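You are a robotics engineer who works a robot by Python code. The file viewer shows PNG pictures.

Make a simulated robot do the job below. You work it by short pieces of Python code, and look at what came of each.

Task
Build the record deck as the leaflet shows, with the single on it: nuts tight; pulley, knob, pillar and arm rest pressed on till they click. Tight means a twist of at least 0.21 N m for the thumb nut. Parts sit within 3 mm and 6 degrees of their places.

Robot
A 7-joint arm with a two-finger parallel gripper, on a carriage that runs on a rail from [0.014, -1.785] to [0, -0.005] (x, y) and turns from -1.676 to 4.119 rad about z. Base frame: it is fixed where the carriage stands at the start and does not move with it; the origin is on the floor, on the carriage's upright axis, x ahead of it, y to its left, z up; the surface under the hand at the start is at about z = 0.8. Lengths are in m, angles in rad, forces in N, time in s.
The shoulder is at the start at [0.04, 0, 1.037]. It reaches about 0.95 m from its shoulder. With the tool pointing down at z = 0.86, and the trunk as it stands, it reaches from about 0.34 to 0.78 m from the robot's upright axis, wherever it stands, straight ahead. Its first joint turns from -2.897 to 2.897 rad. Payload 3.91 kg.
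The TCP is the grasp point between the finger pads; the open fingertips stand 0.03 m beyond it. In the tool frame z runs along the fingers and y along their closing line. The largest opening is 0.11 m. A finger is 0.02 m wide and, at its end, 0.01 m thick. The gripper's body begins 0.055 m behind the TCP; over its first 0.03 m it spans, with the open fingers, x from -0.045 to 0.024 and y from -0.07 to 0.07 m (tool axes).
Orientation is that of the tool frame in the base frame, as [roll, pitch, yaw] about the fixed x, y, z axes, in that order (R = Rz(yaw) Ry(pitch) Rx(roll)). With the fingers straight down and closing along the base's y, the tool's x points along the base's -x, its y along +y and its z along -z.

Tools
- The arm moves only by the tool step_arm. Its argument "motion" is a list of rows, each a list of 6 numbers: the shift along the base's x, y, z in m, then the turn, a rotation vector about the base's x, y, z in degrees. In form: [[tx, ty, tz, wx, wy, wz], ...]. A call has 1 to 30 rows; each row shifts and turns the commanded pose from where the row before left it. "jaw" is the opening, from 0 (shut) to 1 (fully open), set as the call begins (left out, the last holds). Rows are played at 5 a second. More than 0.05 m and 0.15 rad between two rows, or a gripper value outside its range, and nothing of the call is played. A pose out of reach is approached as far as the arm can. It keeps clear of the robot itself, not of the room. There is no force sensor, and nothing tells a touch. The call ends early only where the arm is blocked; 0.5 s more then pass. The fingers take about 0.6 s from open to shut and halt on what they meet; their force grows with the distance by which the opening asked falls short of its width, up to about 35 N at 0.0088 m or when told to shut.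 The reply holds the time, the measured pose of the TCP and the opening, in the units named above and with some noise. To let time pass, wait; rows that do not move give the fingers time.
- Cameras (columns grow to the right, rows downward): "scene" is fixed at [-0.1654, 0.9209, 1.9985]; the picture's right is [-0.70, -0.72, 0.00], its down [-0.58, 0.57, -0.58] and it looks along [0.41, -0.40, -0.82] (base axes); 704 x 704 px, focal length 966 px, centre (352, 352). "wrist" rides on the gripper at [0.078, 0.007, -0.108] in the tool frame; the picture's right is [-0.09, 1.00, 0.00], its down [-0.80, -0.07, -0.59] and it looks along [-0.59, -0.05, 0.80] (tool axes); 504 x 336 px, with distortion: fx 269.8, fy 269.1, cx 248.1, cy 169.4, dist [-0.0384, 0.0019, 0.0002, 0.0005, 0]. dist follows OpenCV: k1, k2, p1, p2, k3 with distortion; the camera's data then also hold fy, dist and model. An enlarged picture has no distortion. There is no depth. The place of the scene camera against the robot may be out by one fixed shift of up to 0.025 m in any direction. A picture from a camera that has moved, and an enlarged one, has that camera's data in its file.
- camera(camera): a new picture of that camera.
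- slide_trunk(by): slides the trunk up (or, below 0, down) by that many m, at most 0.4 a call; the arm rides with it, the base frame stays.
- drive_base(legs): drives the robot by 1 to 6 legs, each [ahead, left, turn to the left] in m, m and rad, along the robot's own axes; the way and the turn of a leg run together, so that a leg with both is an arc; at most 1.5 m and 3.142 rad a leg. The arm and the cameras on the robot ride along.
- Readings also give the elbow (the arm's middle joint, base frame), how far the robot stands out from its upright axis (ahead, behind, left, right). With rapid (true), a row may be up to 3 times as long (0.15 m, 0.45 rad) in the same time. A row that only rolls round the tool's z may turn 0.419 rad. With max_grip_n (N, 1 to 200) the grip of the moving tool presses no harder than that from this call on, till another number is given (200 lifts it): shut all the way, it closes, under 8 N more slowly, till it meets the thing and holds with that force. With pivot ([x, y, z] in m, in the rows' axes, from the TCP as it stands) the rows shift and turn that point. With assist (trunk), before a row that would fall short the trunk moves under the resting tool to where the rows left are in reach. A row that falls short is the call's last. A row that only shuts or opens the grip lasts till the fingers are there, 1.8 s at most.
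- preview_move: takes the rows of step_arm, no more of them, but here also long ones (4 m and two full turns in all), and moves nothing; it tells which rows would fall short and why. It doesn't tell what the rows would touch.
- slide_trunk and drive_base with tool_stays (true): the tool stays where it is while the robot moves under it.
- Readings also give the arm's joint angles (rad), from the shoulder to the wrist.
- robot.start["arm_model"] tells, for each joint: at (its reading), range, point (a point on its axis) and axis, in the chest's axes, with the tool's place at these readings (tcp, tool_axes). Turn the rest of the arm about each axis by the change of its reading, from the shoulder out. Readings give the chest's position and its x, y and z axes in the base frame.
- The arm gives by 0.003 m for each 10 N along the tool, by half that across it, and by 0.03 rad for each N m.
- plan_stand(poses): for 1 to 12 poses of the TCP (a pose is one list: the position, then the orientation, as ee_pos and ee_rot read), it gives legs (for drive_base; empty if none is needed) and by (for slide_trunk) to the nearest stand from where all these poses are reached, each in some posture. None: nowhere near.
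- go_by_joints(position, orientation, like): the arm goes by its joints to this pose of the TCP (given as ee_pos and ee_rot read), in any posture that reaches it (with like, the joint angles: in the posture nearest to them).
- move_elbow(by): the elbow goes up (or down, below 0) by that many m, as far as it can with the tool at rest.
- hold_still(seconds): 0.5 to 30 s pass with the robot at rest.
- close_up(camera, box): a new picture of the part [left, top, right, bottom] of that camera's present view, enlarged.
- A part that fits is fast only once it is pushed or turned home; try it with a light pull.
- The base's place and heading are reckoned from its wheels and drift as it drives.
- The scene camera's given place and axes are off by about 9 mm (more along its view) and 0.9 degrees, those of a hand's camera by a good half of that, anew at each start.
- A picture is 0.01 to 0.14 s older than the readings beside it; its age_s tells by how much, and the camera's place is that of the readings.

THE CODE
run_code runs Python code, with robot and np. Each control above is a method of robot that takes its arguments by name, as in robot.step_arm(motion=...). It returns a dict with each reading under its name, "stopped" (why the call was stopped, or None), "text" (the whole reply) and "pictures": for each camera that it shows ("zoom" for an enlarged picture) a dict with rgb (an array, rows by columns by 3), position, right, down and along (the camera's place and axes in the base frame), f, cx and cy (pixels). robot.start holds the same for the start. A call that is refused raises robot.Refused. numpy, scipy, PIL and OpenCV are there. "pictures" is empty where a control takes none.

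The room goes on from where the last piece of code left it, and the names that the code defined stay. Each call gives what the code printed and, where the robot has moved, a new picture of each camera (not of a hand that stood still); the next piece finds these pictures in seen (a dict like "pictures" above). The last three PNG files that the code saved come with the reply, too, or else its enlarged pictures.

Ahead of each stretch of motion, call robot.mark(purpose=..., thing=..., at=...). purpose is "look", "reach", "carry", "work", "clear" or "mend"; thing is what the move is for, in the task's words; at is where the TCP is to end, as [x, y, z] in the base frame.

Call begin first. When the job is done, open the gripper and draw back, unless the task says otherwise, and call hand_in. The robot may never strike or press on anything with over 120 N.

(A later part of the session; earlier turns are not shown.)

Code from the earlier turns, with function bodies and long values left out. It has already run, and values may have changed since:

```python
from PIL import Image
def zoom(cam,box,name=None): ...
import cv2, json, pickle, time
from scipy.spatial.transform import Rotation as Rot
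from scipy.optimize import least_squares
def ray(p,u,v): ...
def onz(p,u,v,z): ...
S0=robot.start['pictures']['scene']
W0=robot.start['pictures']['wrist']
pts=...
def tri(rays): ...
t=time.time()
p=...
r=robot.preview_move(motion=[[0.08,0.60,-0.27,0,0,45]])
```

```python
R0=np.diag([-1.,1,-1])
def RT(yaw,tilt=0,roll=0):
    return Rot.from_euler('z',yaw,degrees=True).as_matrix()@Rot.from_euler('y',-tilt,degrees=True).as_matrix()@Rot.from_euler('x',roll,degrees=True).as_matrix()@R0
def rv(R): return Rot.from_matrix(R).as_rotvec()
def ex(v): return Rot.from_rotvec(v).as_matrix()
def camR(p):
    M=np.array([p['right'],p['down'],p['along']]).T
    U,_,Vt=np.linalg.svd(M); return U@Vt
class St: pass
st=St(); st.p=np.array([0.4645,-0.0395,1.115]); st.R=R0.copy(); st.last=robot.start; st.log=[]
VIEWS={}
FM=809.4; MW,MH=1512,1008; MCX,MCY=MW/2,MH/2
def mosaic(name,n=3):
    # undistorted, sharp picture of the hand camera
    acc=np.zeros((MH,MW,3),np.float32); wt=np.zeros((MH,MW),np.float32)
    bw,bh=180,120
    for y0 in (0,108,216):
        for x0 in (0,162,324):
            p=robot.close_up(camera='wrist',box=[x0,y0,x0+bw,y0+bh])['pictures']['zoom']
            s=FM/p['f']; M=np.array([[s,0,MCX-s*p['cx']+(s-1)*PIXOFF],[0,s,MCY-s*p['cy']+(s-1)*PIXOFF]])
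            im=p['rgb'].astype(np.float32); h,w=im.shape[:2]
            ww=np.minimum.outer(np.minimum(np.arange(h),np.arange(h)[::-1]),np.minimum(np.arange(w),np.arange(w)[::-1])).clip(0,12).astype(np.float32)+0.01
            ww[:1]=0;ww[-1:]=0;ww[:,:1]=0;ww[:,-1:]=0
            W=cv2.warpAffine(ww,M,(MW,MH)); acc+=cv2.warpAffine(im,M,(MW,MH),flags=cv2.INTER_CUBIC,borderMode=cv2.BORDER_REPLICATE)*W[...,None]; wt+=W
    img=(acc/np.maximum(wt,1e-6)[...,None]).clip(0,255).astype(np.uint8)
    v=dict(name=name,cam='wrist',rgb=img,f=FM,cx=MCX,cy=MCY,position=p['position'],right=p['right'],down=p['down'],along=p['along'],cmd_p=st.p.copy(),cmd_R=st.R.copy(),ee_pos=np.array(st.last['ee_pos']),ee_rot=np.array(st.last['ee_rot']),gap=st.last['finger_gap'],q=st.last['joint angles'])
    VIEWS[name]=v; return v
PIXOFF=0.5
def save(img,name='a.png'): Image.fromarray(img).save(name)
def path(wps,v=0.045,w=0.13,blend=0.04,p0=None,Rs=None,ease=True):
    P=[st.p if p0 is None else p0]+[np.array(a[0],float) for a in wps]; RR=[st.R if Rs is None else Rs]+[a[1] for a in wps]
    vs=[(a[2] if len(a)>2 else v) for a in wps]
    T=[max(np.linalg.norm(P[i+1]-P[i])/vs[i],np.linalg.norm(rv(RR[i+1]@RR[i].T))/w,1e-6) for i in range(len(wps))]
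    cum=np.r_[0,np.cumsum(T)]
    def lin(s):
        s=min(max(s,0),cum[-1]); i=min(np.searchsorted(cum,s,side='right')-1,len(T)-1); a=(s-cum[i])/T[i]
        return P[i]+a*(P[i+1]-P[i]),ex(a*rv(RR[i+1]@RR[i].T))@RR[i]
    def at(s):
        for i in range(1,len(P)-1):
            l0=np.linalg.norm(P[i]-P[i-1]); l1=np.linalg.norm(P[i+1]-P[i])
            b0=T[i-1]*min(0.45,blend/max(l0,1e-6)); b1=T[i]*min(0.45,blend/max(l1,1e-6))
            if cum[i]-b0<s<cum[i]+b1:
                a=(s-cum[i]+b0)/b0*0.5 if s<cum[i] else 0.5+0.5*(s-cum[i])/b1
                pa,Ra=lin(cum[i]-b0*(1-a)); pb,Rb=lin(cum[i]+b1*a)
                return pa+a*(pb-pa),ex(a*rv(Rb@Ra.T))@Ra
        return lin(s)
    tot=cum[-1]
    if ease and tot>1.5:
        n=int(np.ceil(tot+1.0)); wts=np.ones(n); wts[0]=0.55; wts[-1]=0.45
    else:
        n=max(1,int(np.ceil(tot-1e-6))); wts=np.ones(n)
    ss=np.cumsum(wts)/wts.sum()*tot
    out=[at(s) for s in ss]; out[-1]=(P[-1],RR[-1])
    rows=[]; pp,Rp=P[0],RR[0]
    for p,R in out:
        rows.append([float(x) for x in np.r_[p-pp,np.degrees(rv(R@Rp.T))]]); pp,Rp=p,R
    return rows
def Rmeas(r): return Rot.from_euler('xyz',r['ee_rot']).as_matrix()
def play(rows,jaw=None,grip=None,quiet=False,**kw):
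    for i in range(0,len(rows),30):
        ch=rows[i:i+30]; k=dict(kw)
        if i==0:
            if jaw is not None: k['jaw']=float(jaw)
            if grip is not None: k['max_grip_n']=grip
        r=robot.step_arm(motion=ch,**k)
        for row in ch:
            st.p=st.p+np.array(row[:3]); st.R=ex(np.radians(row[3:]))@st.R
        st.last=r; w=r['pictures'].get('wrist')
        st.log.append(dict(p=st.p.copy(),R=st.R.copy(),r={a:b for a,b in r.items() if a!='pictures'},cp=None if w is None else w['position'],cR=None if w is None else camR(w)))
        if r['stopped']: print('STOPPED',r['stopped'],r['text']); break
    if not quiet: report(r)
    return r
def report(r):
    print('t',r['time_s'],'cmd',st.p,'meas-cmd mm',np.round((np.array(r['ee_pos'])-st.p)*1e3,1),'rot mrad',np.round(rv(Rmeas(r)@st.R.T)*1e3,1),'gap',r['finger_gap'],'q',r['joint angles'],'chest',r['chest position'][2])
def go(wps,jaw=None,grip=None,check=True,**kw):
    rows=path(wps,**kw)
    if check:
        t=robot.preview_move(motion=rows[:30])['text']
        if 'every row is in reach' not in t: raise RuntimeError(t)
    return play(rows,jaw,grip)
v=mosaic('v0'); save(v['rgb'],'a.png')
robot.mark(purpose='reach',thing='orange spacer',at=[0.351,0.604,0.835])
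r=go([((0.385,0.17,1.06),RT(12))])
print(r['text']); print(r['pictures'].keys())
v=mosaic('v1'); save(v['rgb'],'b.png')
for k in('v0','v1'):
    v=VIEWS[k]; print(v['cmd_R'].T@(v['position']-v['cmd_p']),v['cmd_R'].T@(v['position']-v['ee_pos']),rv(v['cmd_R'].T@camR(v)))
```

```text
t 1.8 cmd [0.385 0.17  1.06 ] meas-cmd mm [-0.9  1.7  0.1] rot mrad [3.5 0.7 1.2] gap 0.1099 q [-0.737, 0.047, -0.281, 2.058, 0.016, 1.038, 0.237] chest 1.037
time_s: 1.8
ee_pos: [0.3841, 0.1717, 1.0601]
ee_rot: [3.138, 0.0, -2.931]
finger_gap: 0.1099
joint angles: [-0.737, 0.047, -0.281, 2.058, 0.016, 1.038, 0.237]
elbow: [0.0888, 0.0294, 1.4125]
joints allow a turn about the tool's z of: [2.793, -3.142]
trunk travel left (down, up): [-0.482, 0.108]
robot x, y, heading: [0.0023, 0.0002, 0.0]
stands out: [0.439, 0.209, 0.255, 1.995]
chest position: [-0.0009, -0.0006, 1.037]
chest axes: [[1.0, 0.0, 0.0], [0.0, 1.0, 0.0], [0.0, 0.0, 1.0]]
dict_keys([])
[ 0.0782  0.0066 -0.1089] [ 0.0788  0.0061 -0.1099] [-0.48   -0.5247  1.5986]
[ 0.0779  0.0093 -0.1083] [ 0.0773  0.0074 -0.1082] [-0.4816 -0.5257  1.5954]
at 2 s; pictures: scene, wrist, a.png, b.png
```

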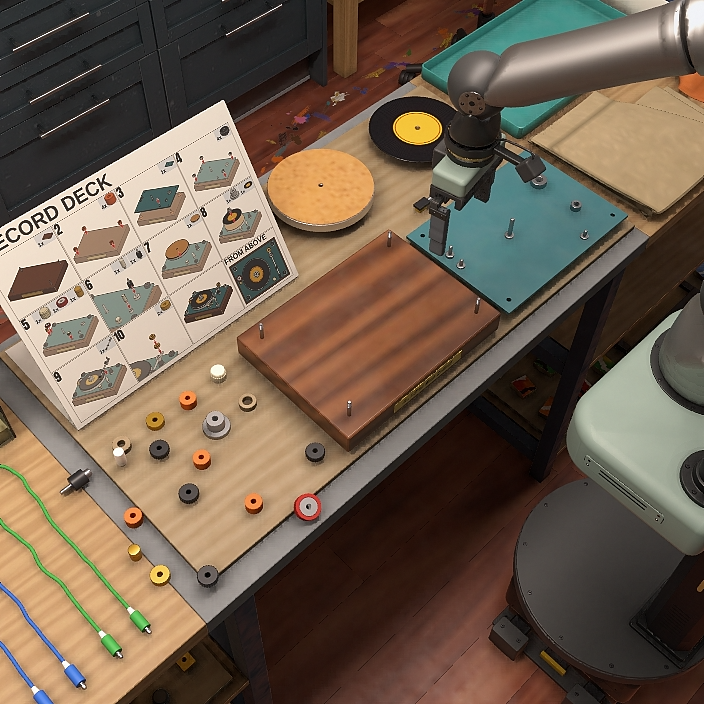

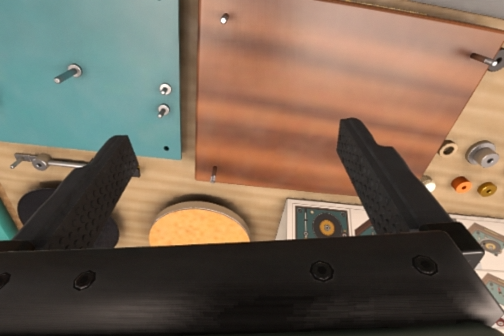

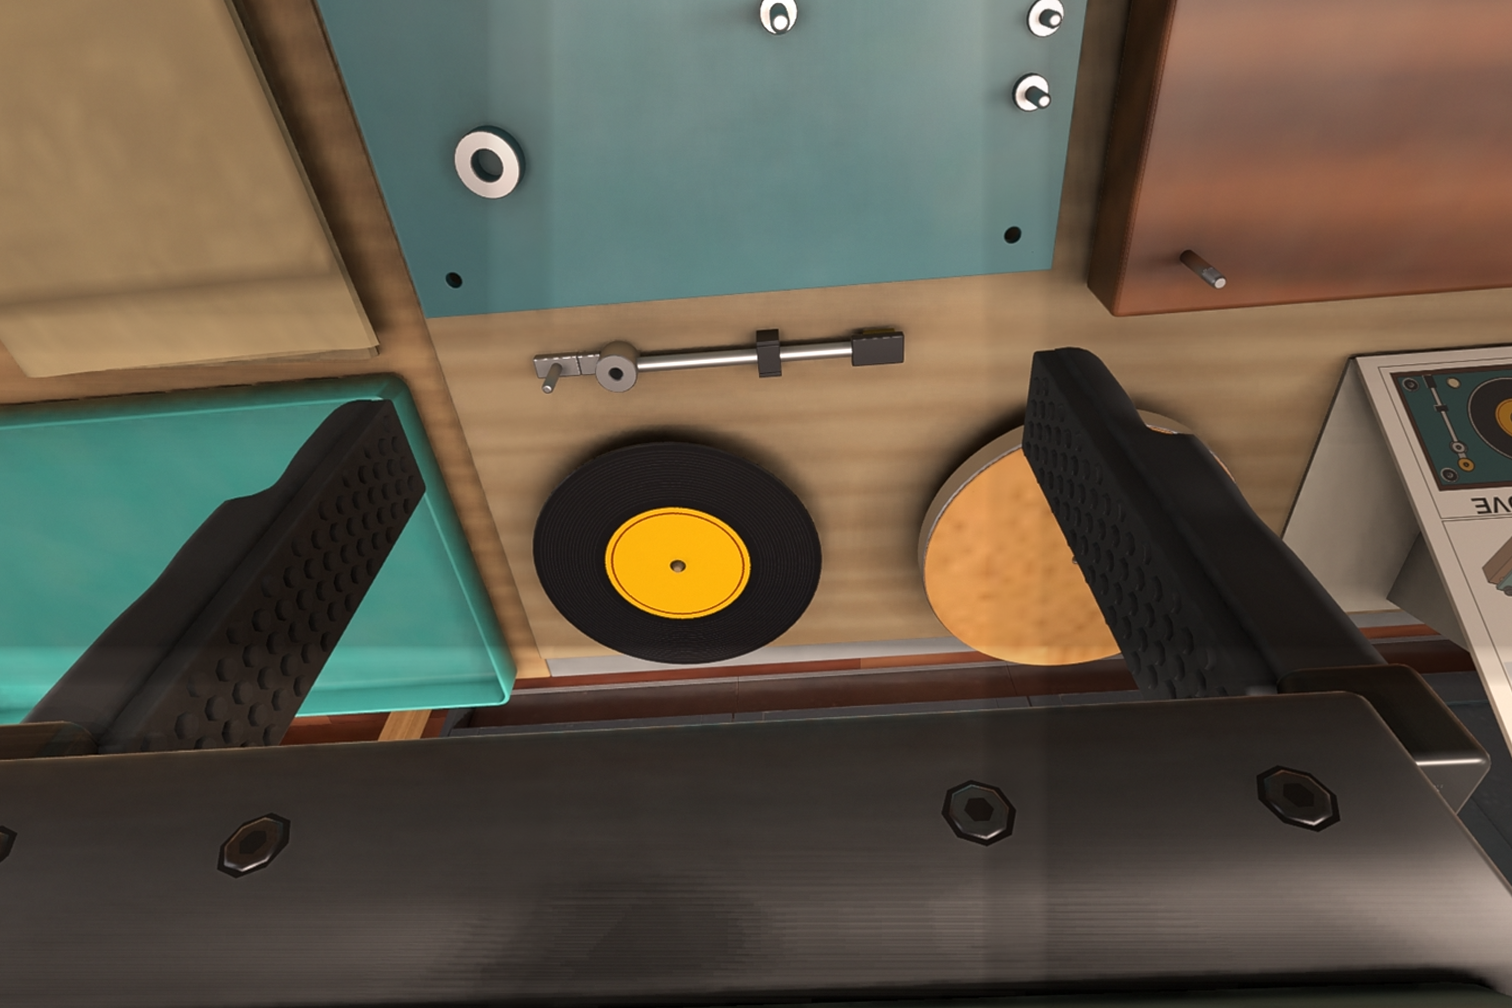

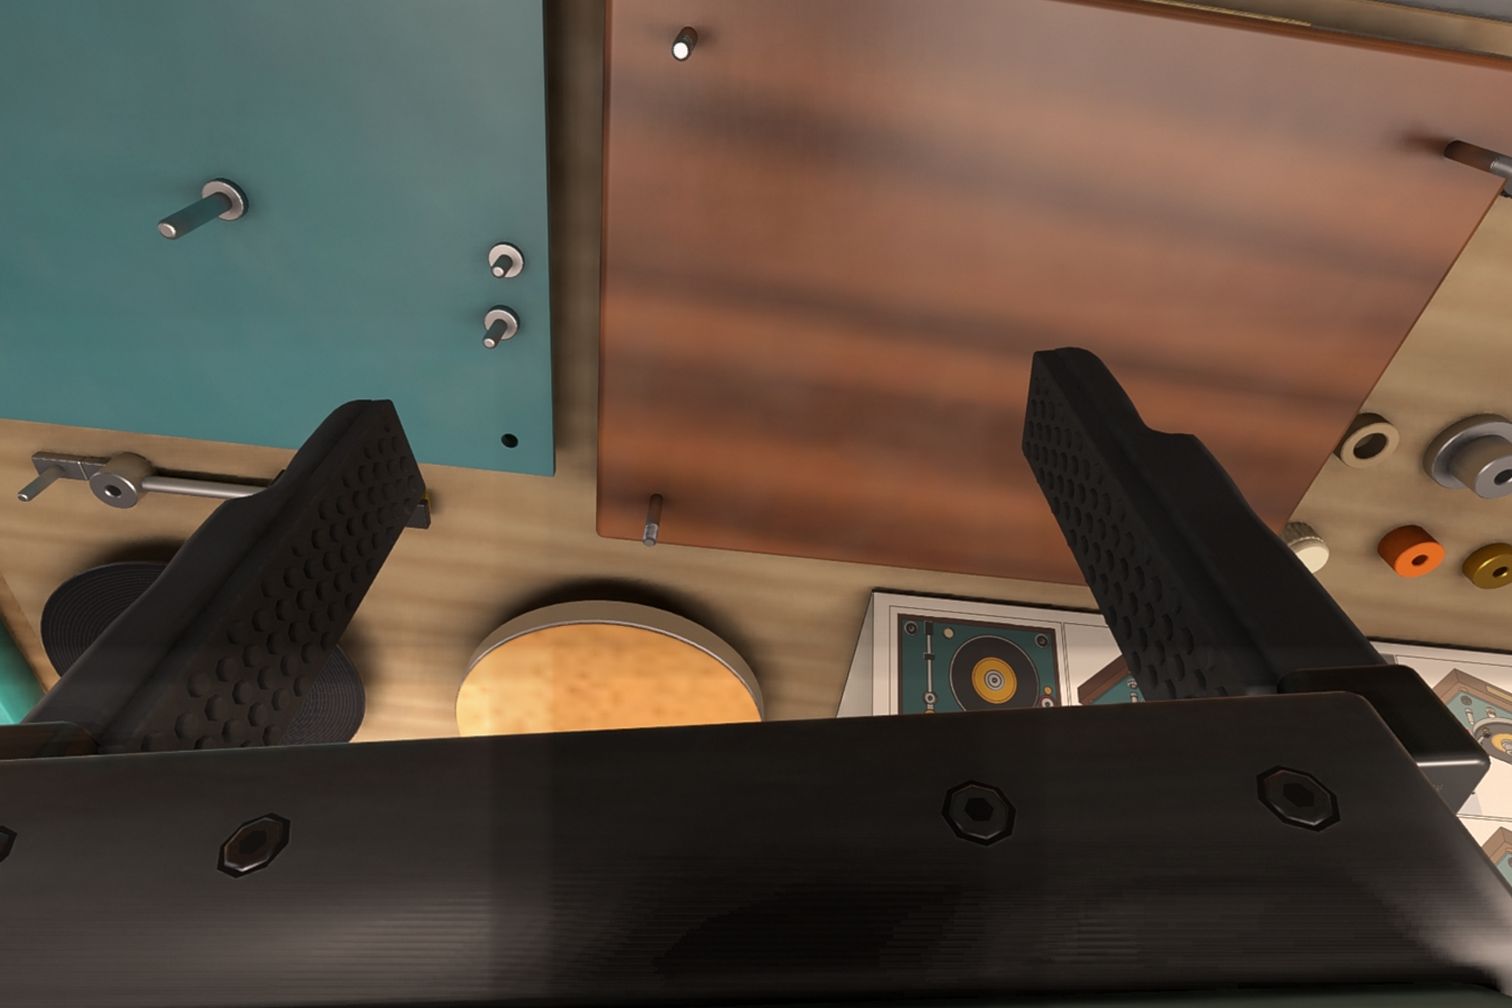

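```python
print(seen['wrist']['position'],VIEWS['v1']['position'],seen['wrist']['age_s'])
def campose():
    p=robot.close_up(camera='wrist',box=[0,0,504,336])['pictures']['zoom']; return p
p=campose(); print(p['position'],p['age_s'])
r=go([((0.335,0.385,1.01),RT(28))])
for i in range(4):
    p=campose(); print(p['position'],p['along'],p['age_s'])
v=mosaic('v2'); save(v['rgb'],'a.png')
for k in VIEWS:
    v=VIEWS[k]; print(v['cmd_R'].T@(v['position']-v['cmd_p']),v['cmd_R'].T@(v['position']-v['ee_pos']),rv(v['cmd_R'].T@camR(v)), rv(Rot.from_euler('xyz',v['ee_rot']).as_matrix().T@camR(v)))
```

```text
[0.3069 0.1629 1.1683] [0.3069 0.1629 1.1683] 0.041
[0.3069 0.1629 1.1683] 0.041
t 3.7 cmd [0.335 0.385 1.01 ] meas-cmd mm [-1.5 -2.8  1.6] rot mrad [-0.  -3.4 -4.1] gap 0.1099 q [-1.0, 0.335, -0.101, 1.82, 0.04, 0.986, 0.396] chest 1.0372
[0.2614 0.3503 1.1199] [ 0.5495  0.2321 -0.8025] 0.04
[0.2614 0.3503 1.1199] [ 0.5495  0.2321 -0.8025] 0.04
[0.2614 0.3503 1.1199] [ 0.5495  0.2321 -0.8025] 0.04
[0.2614 0.3503 1.1199] [ 0.5495  0.2321 -0.8025] 0.04
[ 0.0782  0.0066 -0.1089] [ 0.0788  0.0061 -0.1099] [-0.48   -0.5247  1.5986] [-0.4811 -0.5252  1.5992]
[ 0.0779  0.0093 -0.1083] [ 0.0773  0.0074 -0.1082] [-0.4816 -0.5257  1.5954] [-0.4787 -0.5288  1.5953]
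[ 0.0813  0.0039 -0.1099] [ 0.0786  0.0057 -0.1083] [-0.4843 -0.5282  1.5995] [-0.4838 -0.5234  1.5966]
at 4 s; pictures: scene, wrist, a.png
```

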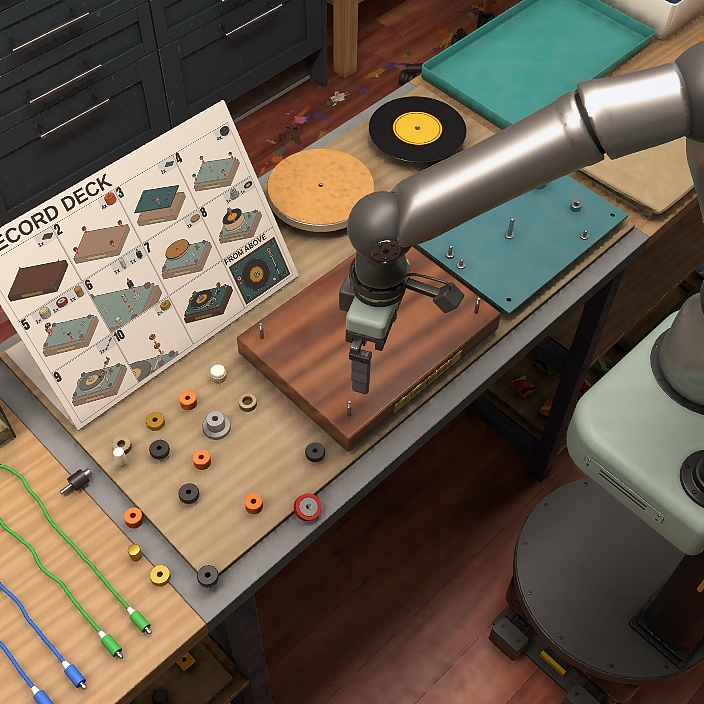

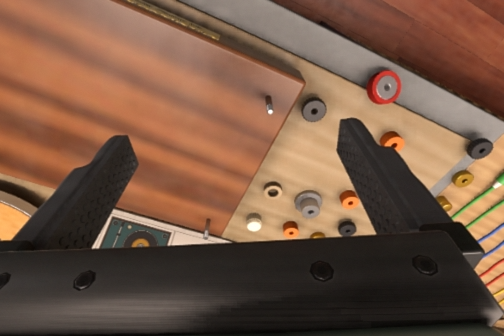

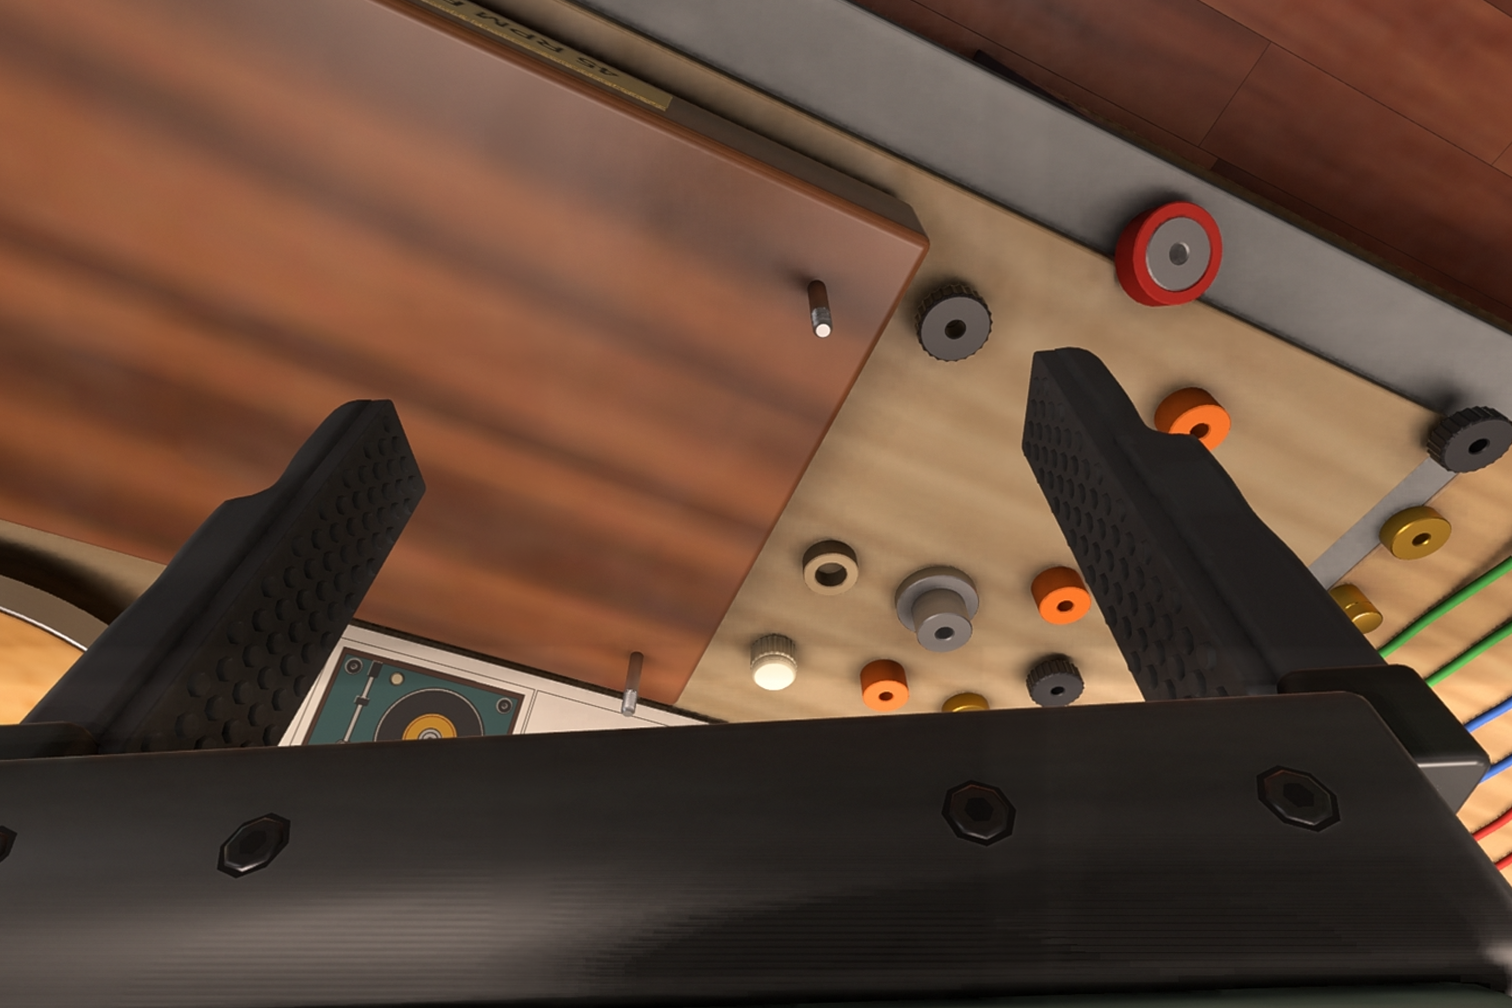

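```python
def snap(name,out='a.png'):
    v=mosaic(name)
    if out: save(v['rgb'],out)
    return v
r=go([((0.345,0.585,0.965),RT(48))])
v=snap('v3')
def dbg(k):
    v=VIEWS[k]; print(k,v['cmd_R'].T@(v['position']-v['cmd_p']),v['cmd_R'].T@(v['position']-v['ee_pos']),rv(v['cmd_R'].T@camR(v)), rv(Rot.from_euler('xyz',v['ee_rot']).as_matrix().T@camR(v)))
dbg('v3')
```

```text
t 5.4 cmd [0.345 0.585 0.965] meas-cmd mm [-0.6  1.5  1. ] rot mrad [-1.8  2.4 -1.2] gap 0.1099 q [-1.082, 0.855, 0.021, 1.065, -0.017, 1.223, 0.264] chest 1.0372
v3 [ 0.0761  0.0084 -0.1099] [ 0.0768  0.007  -0.1089] [-0.4805 -0.5247  1.5979] [-0.4828 -0.5271  1.5961]
at 5 s; pictures: scene, wrist, a.png
```

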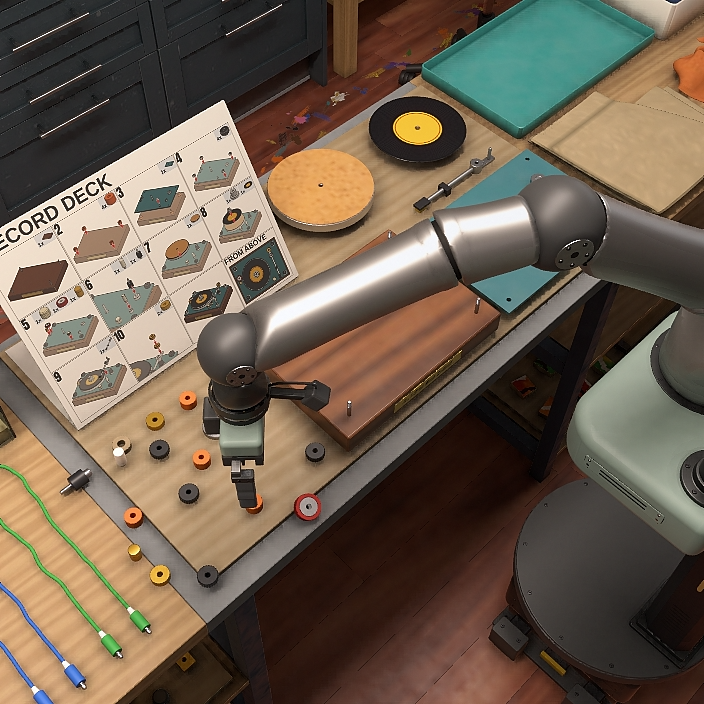

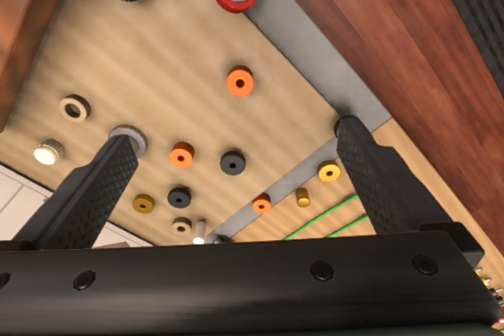

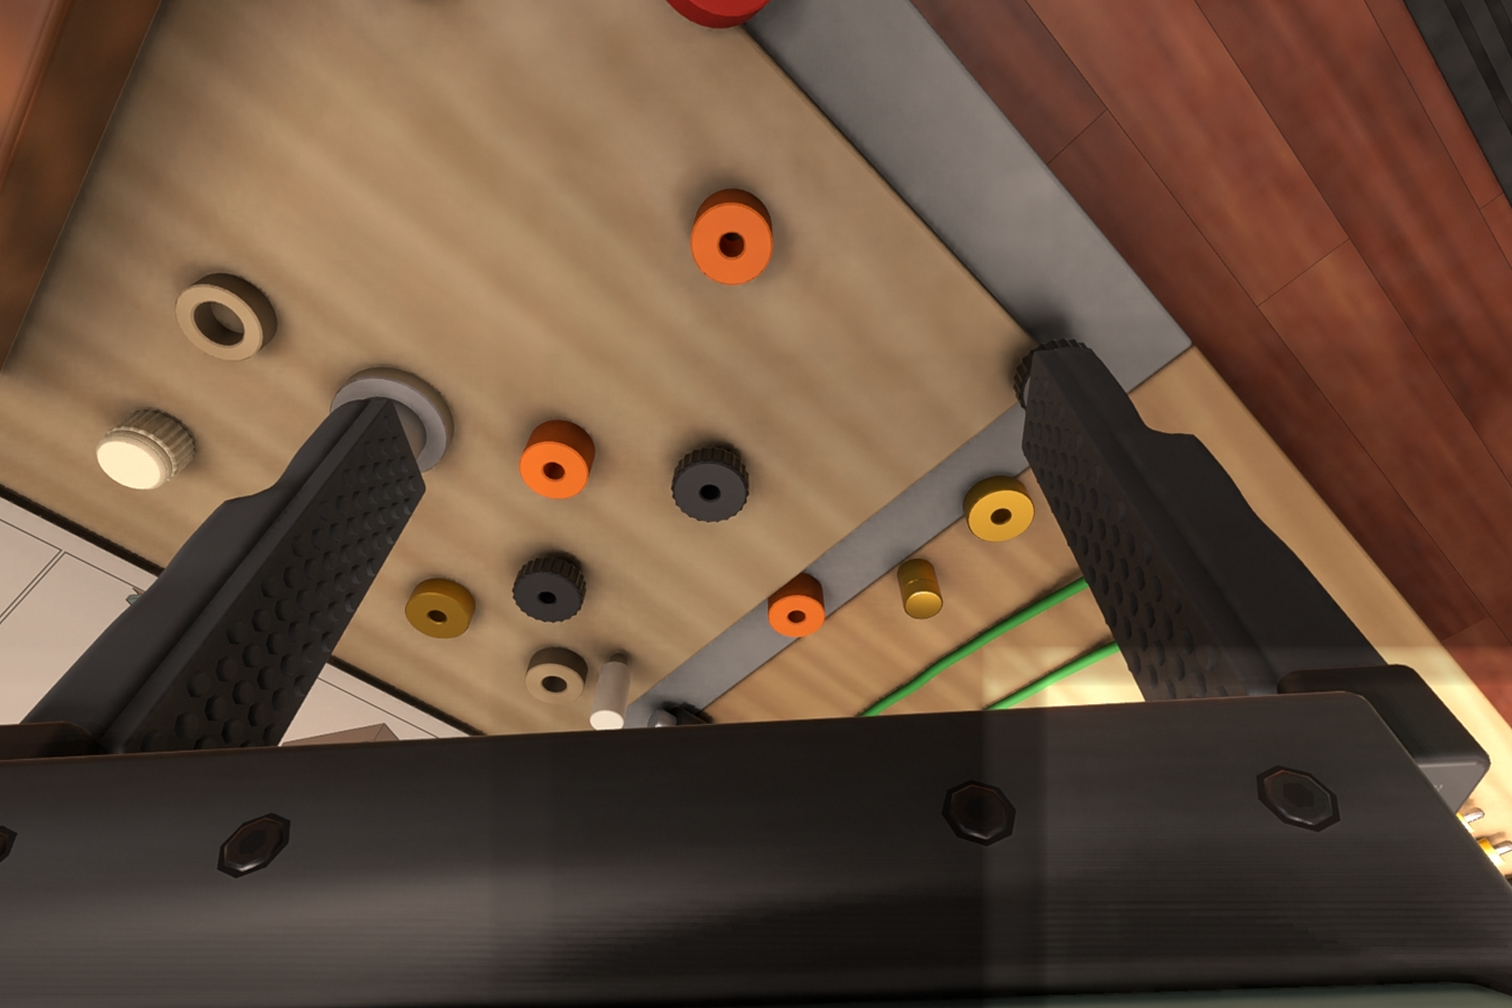

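```python
from scipy.ndimage import map_coordinates, gaussian_filter
from scipy.optimize import minimize
def smosaic(name,boxes=None,Z=4):
    FS=966.4*Z; N=704*Z; img=np.zeros((N,N,3),np.uint8); b=704//Z
    if boxes is None: boxes=[(x,y) for y in (80,245,410,470) for x in (40,205,370,480)]
    for x0,y0 in boxes:
        p=robot.close_up(camera='scene',box=[x0,y0,x0+b,y0+b])['pictures']['zoom']
        s=FS/p['f']; M=np.array([[s,0,N/2-s*p['cx']+(s-1)*PIXOFF],[0,s,N/2-s*p['cy']+(s-1)*PIXOFF]])
        w=cv2.warpAffine(p['rgb'],M,(N,N),flags=cv2.INTER_CUBIC); m=np.zeros(p['rgb'].shape[:2],np.uint8); m[2:-2,2:-2]=1
        m=cv2.warpAffine(m,M,(N,N),flags=cv2.INTER_NEAREST)>0; img[m]=w[m]
    v=dict(name=name,cam='scene',rgb=img,f=FS,cx=N/2,cy=N/2,position=p['position'],right=p['right'],down=p['down'],along=p['along'])
    VIEWS[name]=v; return v
CAL=dict(w=np.zeros(6),s=np.zeros(6),dv={})
def pose(v,cal=None):
    cal=CAL if cal is None else cal
    if '_R' not in v: v['_R']=camR(v)
    R=v['_R']; o=np.array(v['position'])
    c=cal['w'] if v['cam']=='wrist' else cal['s']
    o=o+R@c[:3]; R=R@ex(c[3:])
    d=cal['dv'].get(v['name'])
    if d is not None: o=o+d[:3]; R=ex(d[3:])@R
    return o,R
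def proj(v,X,cal=None):
    o,R=pose(v,cal); Y=(np.asarray(X)-o)@R
    return np.stack([v['f']*Y[...,0]/Y[...,2]+v['cx']-PIXOFF,v['f']*Y[...,1]/Y[...,2]+v['cy']-PIXOFF],-1)
def vray(v,uv):
    o,R=pose(v); d=R@np.array([(uv[0]+PIXOFF-v['cx'])/v['f'],(uv[1]+PIXOFF-v['cy'])/v['f'],1]); return o,d/np.linalg.norm(d)
def vz(v,uv,z):
    o,d=vray(v,uv); return o+d*(z-o[2])/d[2]
def circ(X,r,n=(0,0,1),N=72,a0=0,a1=2*np.pi):
    n=np.array(n,float); n/=np.linalg.norm(n); a=np.cross(n,[0,1,0]) if abs(n[1])<.9 else np.cross(n,[1,0,0]); a=-a/np.linalg.norm(a); b=np.cross(n,a)
    t=np.linspace(a0,a1,N,endpoint=False); return np.asarray(X)+r*(np.outer(np.cos(t),a)+np.outer(np.sin(t),b))
def fitc(v,uv,z,r,search=4,rs=0.15,n=(0,0,1),sign=0,X0=None):
    # best circle of radius about r near pixel uv; gives the pixel of its centre and radius
    X=vz(v,uv,z) if X0 is None else np.asarray(X0)
    c=proj(v,X); E=proj(v,circ(X,r,n))-c
    T=np.roll(E,-1,0)-np.roll(E,1,0); Nn=np.c_[T[:,1],-T[:,0]]; Nn/=np.linalg.norm(Nn,axis=1)[:,None]
    if (Nn*E).sum()<0: Nn=-Nn
    m=int(np.abs(E).max()*(1+rs)+search+10); x0,y0=max(0,int(c[0])-m),max(0,int(c[1])-m)
    im=np.sqrt(v['rgb'][y0:int(c[1])+m,x0:int(c[0])+m].astype(np.float32)+4)
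    gx=[gaussian_filter(im[...,k],0.9,order=(0,1)) for k in range(3)]; gy=[gaussian_filter(im[...,k],0.9,order=(1,0)) for k in range(3)]
    def score(q,order=1):
        q=np.atleast_2d(q)
        P=(c-[x0,y0])[None,None]+q[:,None,:2]+E[None]*(1+q[:,2])[:,None,None]
        g=np.array([map_coordinates(gx[k],[P[...,1],P[...,0]],order=order)*Nn[:,0]+map_coordinates(gy[k],[P[...,1],P[...,0]],order=order)*Nn[:,1] for k in range(3)])
        a=np.sqrt((g**2).sum(0)) if sign==0 else np.maximum(sign*g.sum(0),0)/1.7
        return np.sqrt(a+0.01).mean(1)
    rad=np.linalg.norm(E,axis=1).mean()
    g=np.arange(-search,search+.01,1.0 if search>2 else .5); sc=np.linspace(-rs,rs,2*int(np.ceil(rs*rad/0.8))+1) if rs>0 else [0]
    Q=np.array([(a,b,s) for a in g for b in g for s in sc]); q=Q[np.argmax(score(Q))]
    f=lambda x:-score([x[0],x[1],x[2]/rad if rs>0 else 0],3)[0]
    x=np.array([q[0],q[1],q[2]*rad]); res=minimize(f,x,method='Nelder-Mead',options=dict(xatol=.02,fatol=1e-4,initial_simplex=np.vstack([x,x+.4*np.eye(3)])))
    q=res.x; s=1+(q[2]/rad if rs>0 else 0)
    return dict(uv=c+q[:2],r=r*s,E=c+q[:2]+E*s,score=-res.fun,dist=np.linalg.norm(X-pose(v)[0]),view=v['name'])
def sheet(items,name='a.png',S=150,cols=9):
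    tiles=[]
    for lab,f in items:
        v=VIEWS[f['view']]; h=max(np.abs(f['E']-f['uv']).max()*1.5,14); s=S/(2*h)
        M=np.array([[s,0,S/2-s*f['uv'][0]],[0,s,S/2-s*f['uv'][1]]]); t=cv2.warpAffine(v['rgb'],M,(S,S),flags=cv2.INTER_CUBIC)
        t=(255*(t/255.)**0.7).astype(np.uint8)
        for p in f['E'][::3]: cv2.circle(t,tuple(np.round((M@np.r_[p,1])*16).astype(int)),12,(0,255,0),-1,cv2.LINE_AA,4)
        cv2.circle(t,(S//2,S//2),1,(255,0,255),-1)
        cv2.putText(t,lab,(2,12),0,0.42,(255,255,0),1,cv2.LINE_AA); tiles.append(t)
    cols=min(cols,len(tiles))
    while len(tiles)%cols: tiles.append(np.zeros((S,S,3),np.uint8))
    save(np.vstack([np.hstack(tiles[i:i+cols]) for i in range(0,len(tiles),cols)]),name)
sv=smosaic('s0')
save(cv2.resize(sv['rgb'][320:2600,160:2640],None,fx=.5,fy=.5,interpolation=cv2.INTER_AREA),'b.png')
FE=dict(hBL=(.815,.004),hBR=(.815,.004),sockP=(.825,.012),hub=(.82,.003),single=(.825,.044),sBR=(.87,.002),sFR=(.87,.002),sFL=(.87,.002),sBL=(.87,.002),spindle=(.855,.002),pinI=(.835,.0018),pinP=(.83,.0018),
 ringP=(.81,.0125),ringR=(.81,.005),o1=(.816,.012),o2=(.816,.012),o3=(.816,.012),o4=(.81,.012),n1=(.812,.0035),n2=(.812,.0035),n3=(.812,.0035),n4=(.812,.0035),cw1=(.81,.0038),cw2=(.805,.0038),clamp=(.825,.004),knob=(.82,.0095),rest=(.835,.0065),pulley=(.815,.007))
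seeds=dict(v0=dict(hBL=(1012,235),hBR=(454,280),sockP=(486,164),hub=(616,373),single=(678,565),sBR=(1220,282),spindle=(780,22),pinI=(1044,101),pinP=(1055,19)),
 v1=dict(hBL=(510,440),hub=(114,491),sBR=(650,541),sFR=(681,50),spindle=(167,230),pinI=(489,342),pinP=(498,271),ringP=(1369,445),o1=(1419,559),cw1=(1501,571)),
 v2=dict(sFL=(823,330),sBL=(629,712),n1=(955,328),n4=(1478,446),ringP=(830,573),o1=(885,690),o2=(1065,605),n2=(1057,690),cw2=(1421,539),clamp=(944,633),knob=(773,676)),
 v3=dict(ringP=(218,322),o2=(553,470),o3=(731,244),o4=(796,616),n2=(547,597),n3=(709,491),cw1=(436,616),cw2=(1001,516),knob=(131,463),ringR=(553,684),rest=(607,719),pulley=(923,604)))
ss=dict(hBR=(527.3,159),sockP=(538.7,179.8),hub=(476.3,162.5),single=(417.5,128),sFL=(348.8,402),sBL=(261,324),sFR=(478,299),ringP=(247.7,401.2),ringR=(121.2,443.6),o1=(187.7,397.7),o2=(201.5,457),o3=(253.5,501.3),o4=(132.8,515.3),n1=(315.2,450.5),n2=(159.1,447.9),n3=(188.6,492),n4=(207.6,574.8),cw1=(154.8,419.7),cw2=(159.8,574.2),clamp=(215,418.4),knob=(217.7,370.3),rest=(118.6,451.8),pulley=(134,549.4))
seeds['s0']={k:(4*a,4*b) for k,(a,b) in ss.items()}
OBS={}; items=[]
for vn,d in seeds.items():
    for k,uv in d.items():
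        f=fitc(VIEWS[vn],uv,*FE[k],search=4); OBS[(vn,k)]=f; items.append((f'{vn} {k} {f["r"]*1e3:.1f}',f))
sheet(items,'a.png',S=140,cols=10)
```

```text
at 5 s; pictures: b.png, a.png
```

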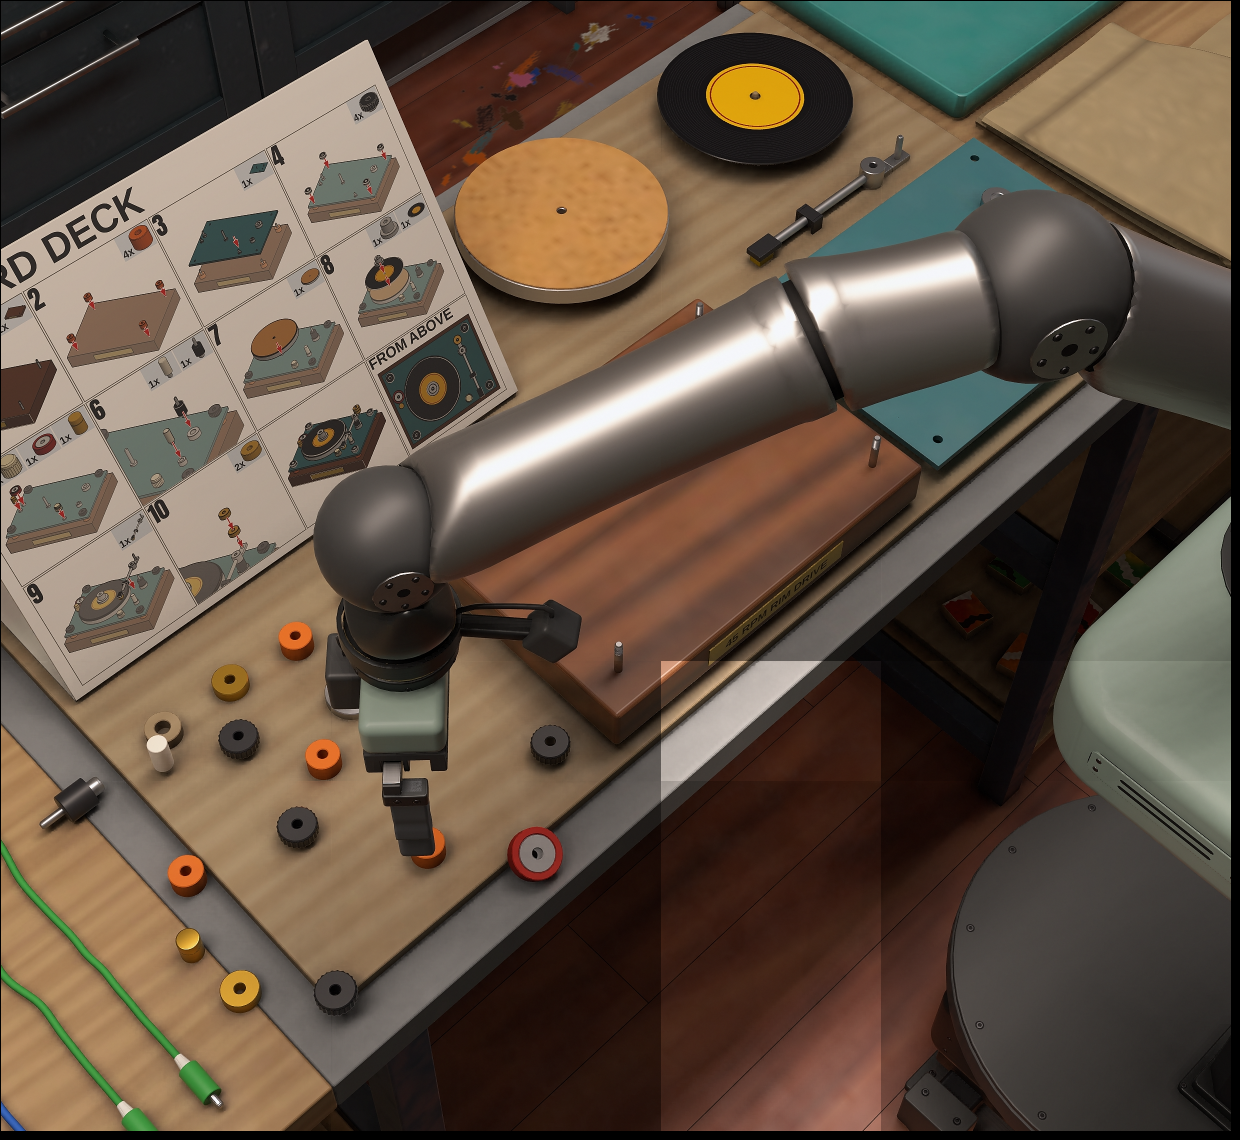

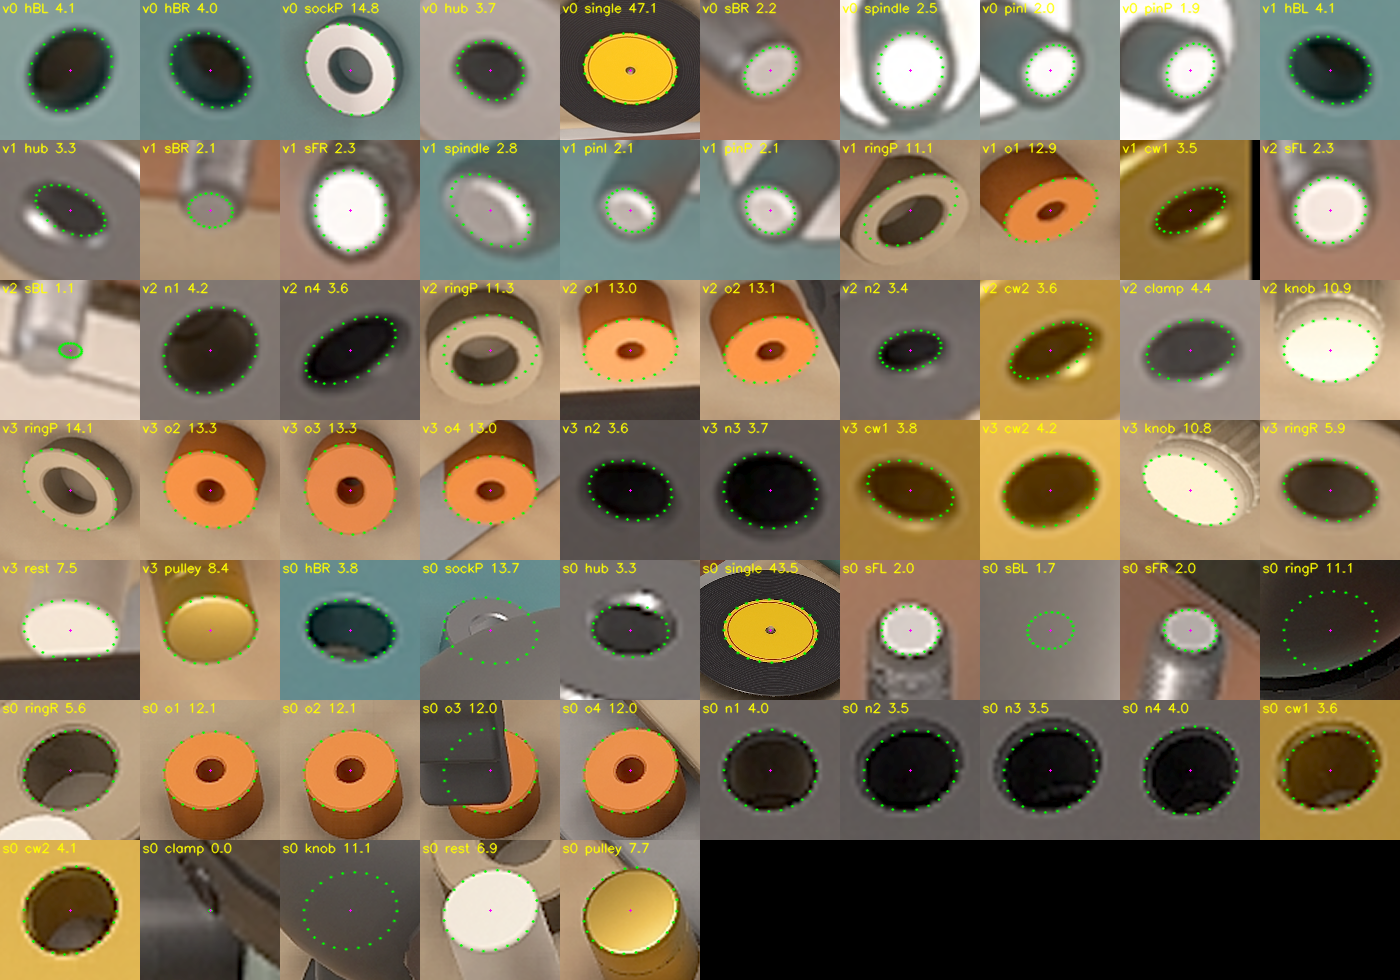

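```python
for k in [('s0','sockP'),('s0','sBL'),('s0','ringP'),('s0','o3'),('s0','clamp'),('s0','knob'),('v2','sBL'),('v1','ringP'),('v2','ringP'),('v1','cw1'),('v1','hub'),('v2','cw2')]: OBS.pop(k,None)
OBS[('v2','sBL')]=fitc(VIEWS['v2'],(628.5,711.5),.87,.0021,search=1,rs=0)
for vn,uv in (('v1',(1369,445)),('v2',(830,573))): OBS[(vn,'ringP')]=fitc(VIEWS[vn],uv,.81,.0141,search=3,rs=.08)
PT={}
def ba(sv=0.0004,sr=0.001,verbose=True,only=None):
    names=sorted({k for (_,k) in OBS if sum(1 for (_,j) in OBS if j==k)>=2})
    obs=[(vn,k,f) for (vn,k),f in OBS.items() if k in names]
    vns=sorted({vn for vn,_,_ in obs if VIEWS[vn]['cam']=='wrist'})
    X0=[PT[k] if k in PT else tri([vray(VIEWS[vn],f['uv']) for vn,j,f in obs if j==k])[0] for k in names]
    x0=np.r_[CAL['w'],CAL['s'],np.concatenate([CAL['dv'].get(v,np.zeros(6)) for v in vns]),np.ravel(X0)]
    nv=len(vns); idx={k:i for i,k in enumerate(names)}
    byv={}
    for vn,k,f in obs: byv.setdefault(vn,[]).append((idx[k],f['uv'],f.get('sig',0.6 if VIEWS[vn]['cam']=='wrist' else 0.6)))
    byv={vn:(np.array([a[0] for a in l]),np.array([a[1] for a in l]),np.array([a[2] for a in l]),[names[a[0]] for a in l]) for vn,l in byv.items()}
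    def un(x): return dict(w=x[:6],s=x[6:12],dv={v:x[12+6*i:18+6*i] for i,v in enumerate(vns)}),x[12+6*nv:].reshape(-1,3)
    def res(x):
        cal,X=un(x); r=[((proj(VIEWS[vn],X[i],cal)-uv)/sg[:,None]).ravel() for vn,(i,uv,sg,_) in byv.items()]
        r+=[x[:3]/.003,x[3:6]/.006,x[6:9]/.02,x[9:12]/.012,(x[12:12+6*nv].reshape(-1,6)/np.r_[[sv]*3,[sr]*3]).ravel()]
        for fn in EXTRA: r.append(np.atleast_1d(fn(cal,{k:X[i] for k,i in idx.items()})))
        return np.concatenate(r)
    s=least_squares(res,x0,x_scale=1e-3,loss='soft_l1',f_scale=2.)
    cal,X=un(s.x); CAL.update(cal); PT.update({k:X[i].copy() for k,i in idx.items()})
    sd=np.sqrt(np.diag(np.linalg.inv(s.jac.T@s.jac)))
    print('cost',s.cost,'n',len(s.fun)-len(s.x)); print('w',cal['w']*1e3,'sd',sd[:6]*1e3); print('s',cal['s']*1e3)
    if verbose:
        for v in vns: print(v,np.round(cal['dv'][v]*1e3,2))
    for vn,(i,uv,sg,nm) in byv.items():
        e=np.linalg.norm(proj(VIEWS[vn],X[i])-uv,axis=1); bad=[(n,round(a,1)) for n,a in zip(nm,e) if a>1.5]
        if bad: print(vn,'bad',bad)
    for k,i in idx.items():
        if only is not None and k not in only: continue
        rr=[f['r']*np.linalg.norm(X[i]-pose(VIEWS[vn])[0])/f['dist'] for vn,j,f in obs if j==k and 'r' in f]
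        print(k,X[i],'sd',np.round(sd[12+6*nv+3*i:][:3]*1e3,1),'r',np.round(np.array(rr)*1e3,2)[:8])
EXTRA=[]
ba()
```

```text
cost 6.162736463362095 n 32
w [ 3.0942  0.7051  0.6268  2.2176 -3.4334 -1.0516] sd [2.5795 2.5266 2.7833 3.3659 2.6633 2.7728]
s [ 4.902  -1.115   0.5217 16.3899  5.8526 -3.7907]
v0 [ 0.02  0.03 -0.06  0.04 -0.    0.2 ]
v1 [ 0.02 -0.32 -0.02 -0.63 -0.16 -0.89]
v2 [-0.    0.61  0.    1.06  0.25  0.48]
v3 [-0.04 -0.22  0.07 -0.55 -0.12  0.12]
cw1 [0.5458 0.5989 0.8357] sd [4.1 3.  3.4] r [3.39 3.59]
cw2 [0.3611 0.7347 0.8242] sd [3.5 2.9 3.3] r [3.89 4.02]
hBL [0.5175 0.0755 0.8508] sd [3.  3.  3.4] r [3.74 3.65]
hBR [ 0.517  -0.1887  0.8466] sd [3.2 3.5 3.9] r [3.72 3.79]
hub [ 0.575  -0.1215  0.8426] sd [3.4 3.4 3.6] r [3.45 3.27]
knob [0.5454 0.483  0.8443] sd [3.9 3.  3.3] r [10.    9.84]
n1 [0.3495 0.4714 0.8392] sd [3.  2.4 3.4] r [3.83 3.92]
n2 [0.5021 0.6241 0.8405] sd [3.9 3.  3.3] r [3.09 3.2  3.4 ]
n3 [0.4202 0.6376 0.8402] sd [3.5 2.8 3.3] r [3.33 3.43]
n4 [0.311  0.6942 0.8401] sd [3.2 2.6 3.3] r [3.25 3.89]
o1 [0.5397 0.5439 0.8412] sd [3.9 3.  3.3] r [11.94 11.99 11.92]
o2 [0.4501 0.5915 0.8409] sd [3.6 2.8 3.3] r [11.97 11.98 11.95]
o4 [0.4497 0.7103 0.8297] sd [3.8 3.  3.3] r [11.97 11.89]
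pinI [0.4577 0.0765 0.8729] sd [2.8 2.9 3.3] r [1.83 1.86]
pinP [0.4311 0.0796 0.865 ] sd [2.7 2.8 3.3] r [1.76 1.86]
pulley [0.4068 0.7396 0.8352] sd [3.7 3.  3.3] r [7.76 7.57]
rest [0.5234 0.6727 0.8613] sd [4.  3.1 3.3] r [6.7  6.81]
ringP [0.4791 0.4834 0.8356] sd [3.5 2.8 3.3] r [12.71 12.67 12.73]
ringR [0.5462 0.6568 0.8369] sd [4.1 3.1 3.4] r [5.3  5.48]
sBR [0.5259 0.146  0.9047] sd [2.9 3.1 3.3] r [2.01 1.83]
sFL [0.3449 0.4102 0.9017] sd [2.8 2.4 3.3] r [2.04 1.95]
sFR [0.3431 0.1469 0.9012] sd [2.6 2.7 3.6] r [2.05 1.93]
single [ 0.7026 -0.1072  0.8494] sd [3.9 3.7 3.7] r [44.16 43.43]
spindle [ 0.4201 -0.0251  0.8898] sd [2.7 2.7 3.3] r [2.3  2.48]
at 5 s; pictures: none, as the robot has not moved
```

```python
def crop(v,c,h,S=700,pts=(),gamma=0.6,grid=10,lines=()):
    s=S/(2*h); M=np.array([[s,0,S/2-s*c[0]],[0,s,S/2-s*c[1]]]); t=cv2.warpAffine(v['rgb'],M,(S,S),flags=cv2.INTER_CUBIC)
    t=(255*(t/255.)**gamma).astype(np.uint8)
    if grid:
        for g in range(int((c[0]-h)//grid+1)*grid,int(c[0]+h),grid):
            x=int(round(s*g+M[0,2])); cv2.line(t,(x,0),(x,6),(255,255,0),1)
            if g%(2*grid)==0: cv2.putText(t,str(g),(x-12,18),0,.35,(255,255,0),1,cv2.LINE_AA)
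        for g in range(int((c[1]-h)//grid+1)*grid,int(c[1]+h),grid):
            y=int(round(s*g+M[1,2])); cv2.line(t,(0,y),(6,y),(255,255,0),1)
            if g%(2*grid)==0: cv2.putText(t,str(g),(8,y+4),0,.35,(255,255,0),1,cv2.LINE_AA)
    for p in pts: cv2.circle(t,tuple(np.round((M@np.r_[p,1])*16).astype(int)),20,(0,255,0),-1,cv2.LINE_AA,4)
    for L in lines: cv2.polylines(t,[np.round((np.c_[L,np.ones(len(L))]@M.T)*16).astype(np.int32)],False,(0,255,255),1,cv2.LINE_AA,4)
    return t
def mount():
    Rs=[Rot.from_euler('xyz',v['ee_rot']).as_matrix().T@camR(v) for v in VIEWS.values() if v['cam']=='wrist']
    Rm=Rot.from_matrix(np.array(Rs)).mean().as_matrix()
    ts=[(camR(v)@Rm.T).T@(v['position']-v['ee_pos']) for v in VIEWS.values() if v['cam']=='wrist']
    return np.mean(ts,0),Rm,np.std(ts,0)
MT,MR,sd=mount(); print(MT,MR.T,sd)
def tool(v):
    R=camR(v)@MR.T; p=np.array(v['position'])-R@MT
    d=CAL['dv'].get(v['name'])
    if d is not None:
        o=np.array(v['position'])+d[:3]; R=ex(d[3:])@R; p=o-R@MT
    return p,R
def tproj(v,X,cal=None):
    p,R=tool(v); return proj(v,p+np.asarray(X)@R.T,cal)
v=VIEWS['v1']
L=[tproj(v,[[.01,s*.055,-.04],[.01,s*.055,.03],[-.01,s*.055,.03],[-.01,s*.055,-.04]]) for s in(-1,1)]
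print(L)
save(np.hstack([crop(v,(370,470),100,lines=L,gamma=.45),crop(v,(1070,420),100,lines=L,gamma=.45)]),'a.png')
```

```text
[ 0.0779  0.0065 -0.1088] [[-0.0879  0.9961  0.0001]
 [-0.8011 -0.0706 -0.5944]
 [-0.592  -0.0523  0.8042]] [0.0008 0.0008 0.0006]
[array([[277.1139, 646.1259],
       [452.7667, 377.1042],
       [482.8796, 464.0889],
       [341.471 , 748.8266]]), array([[1207.274 ,  588.3037],
       [1037.1595,  330.1572],
       [1025.4256,  423.9113],
       [1169.8763,  703.602 ]])]
at 5 s; pictures: a.png
```

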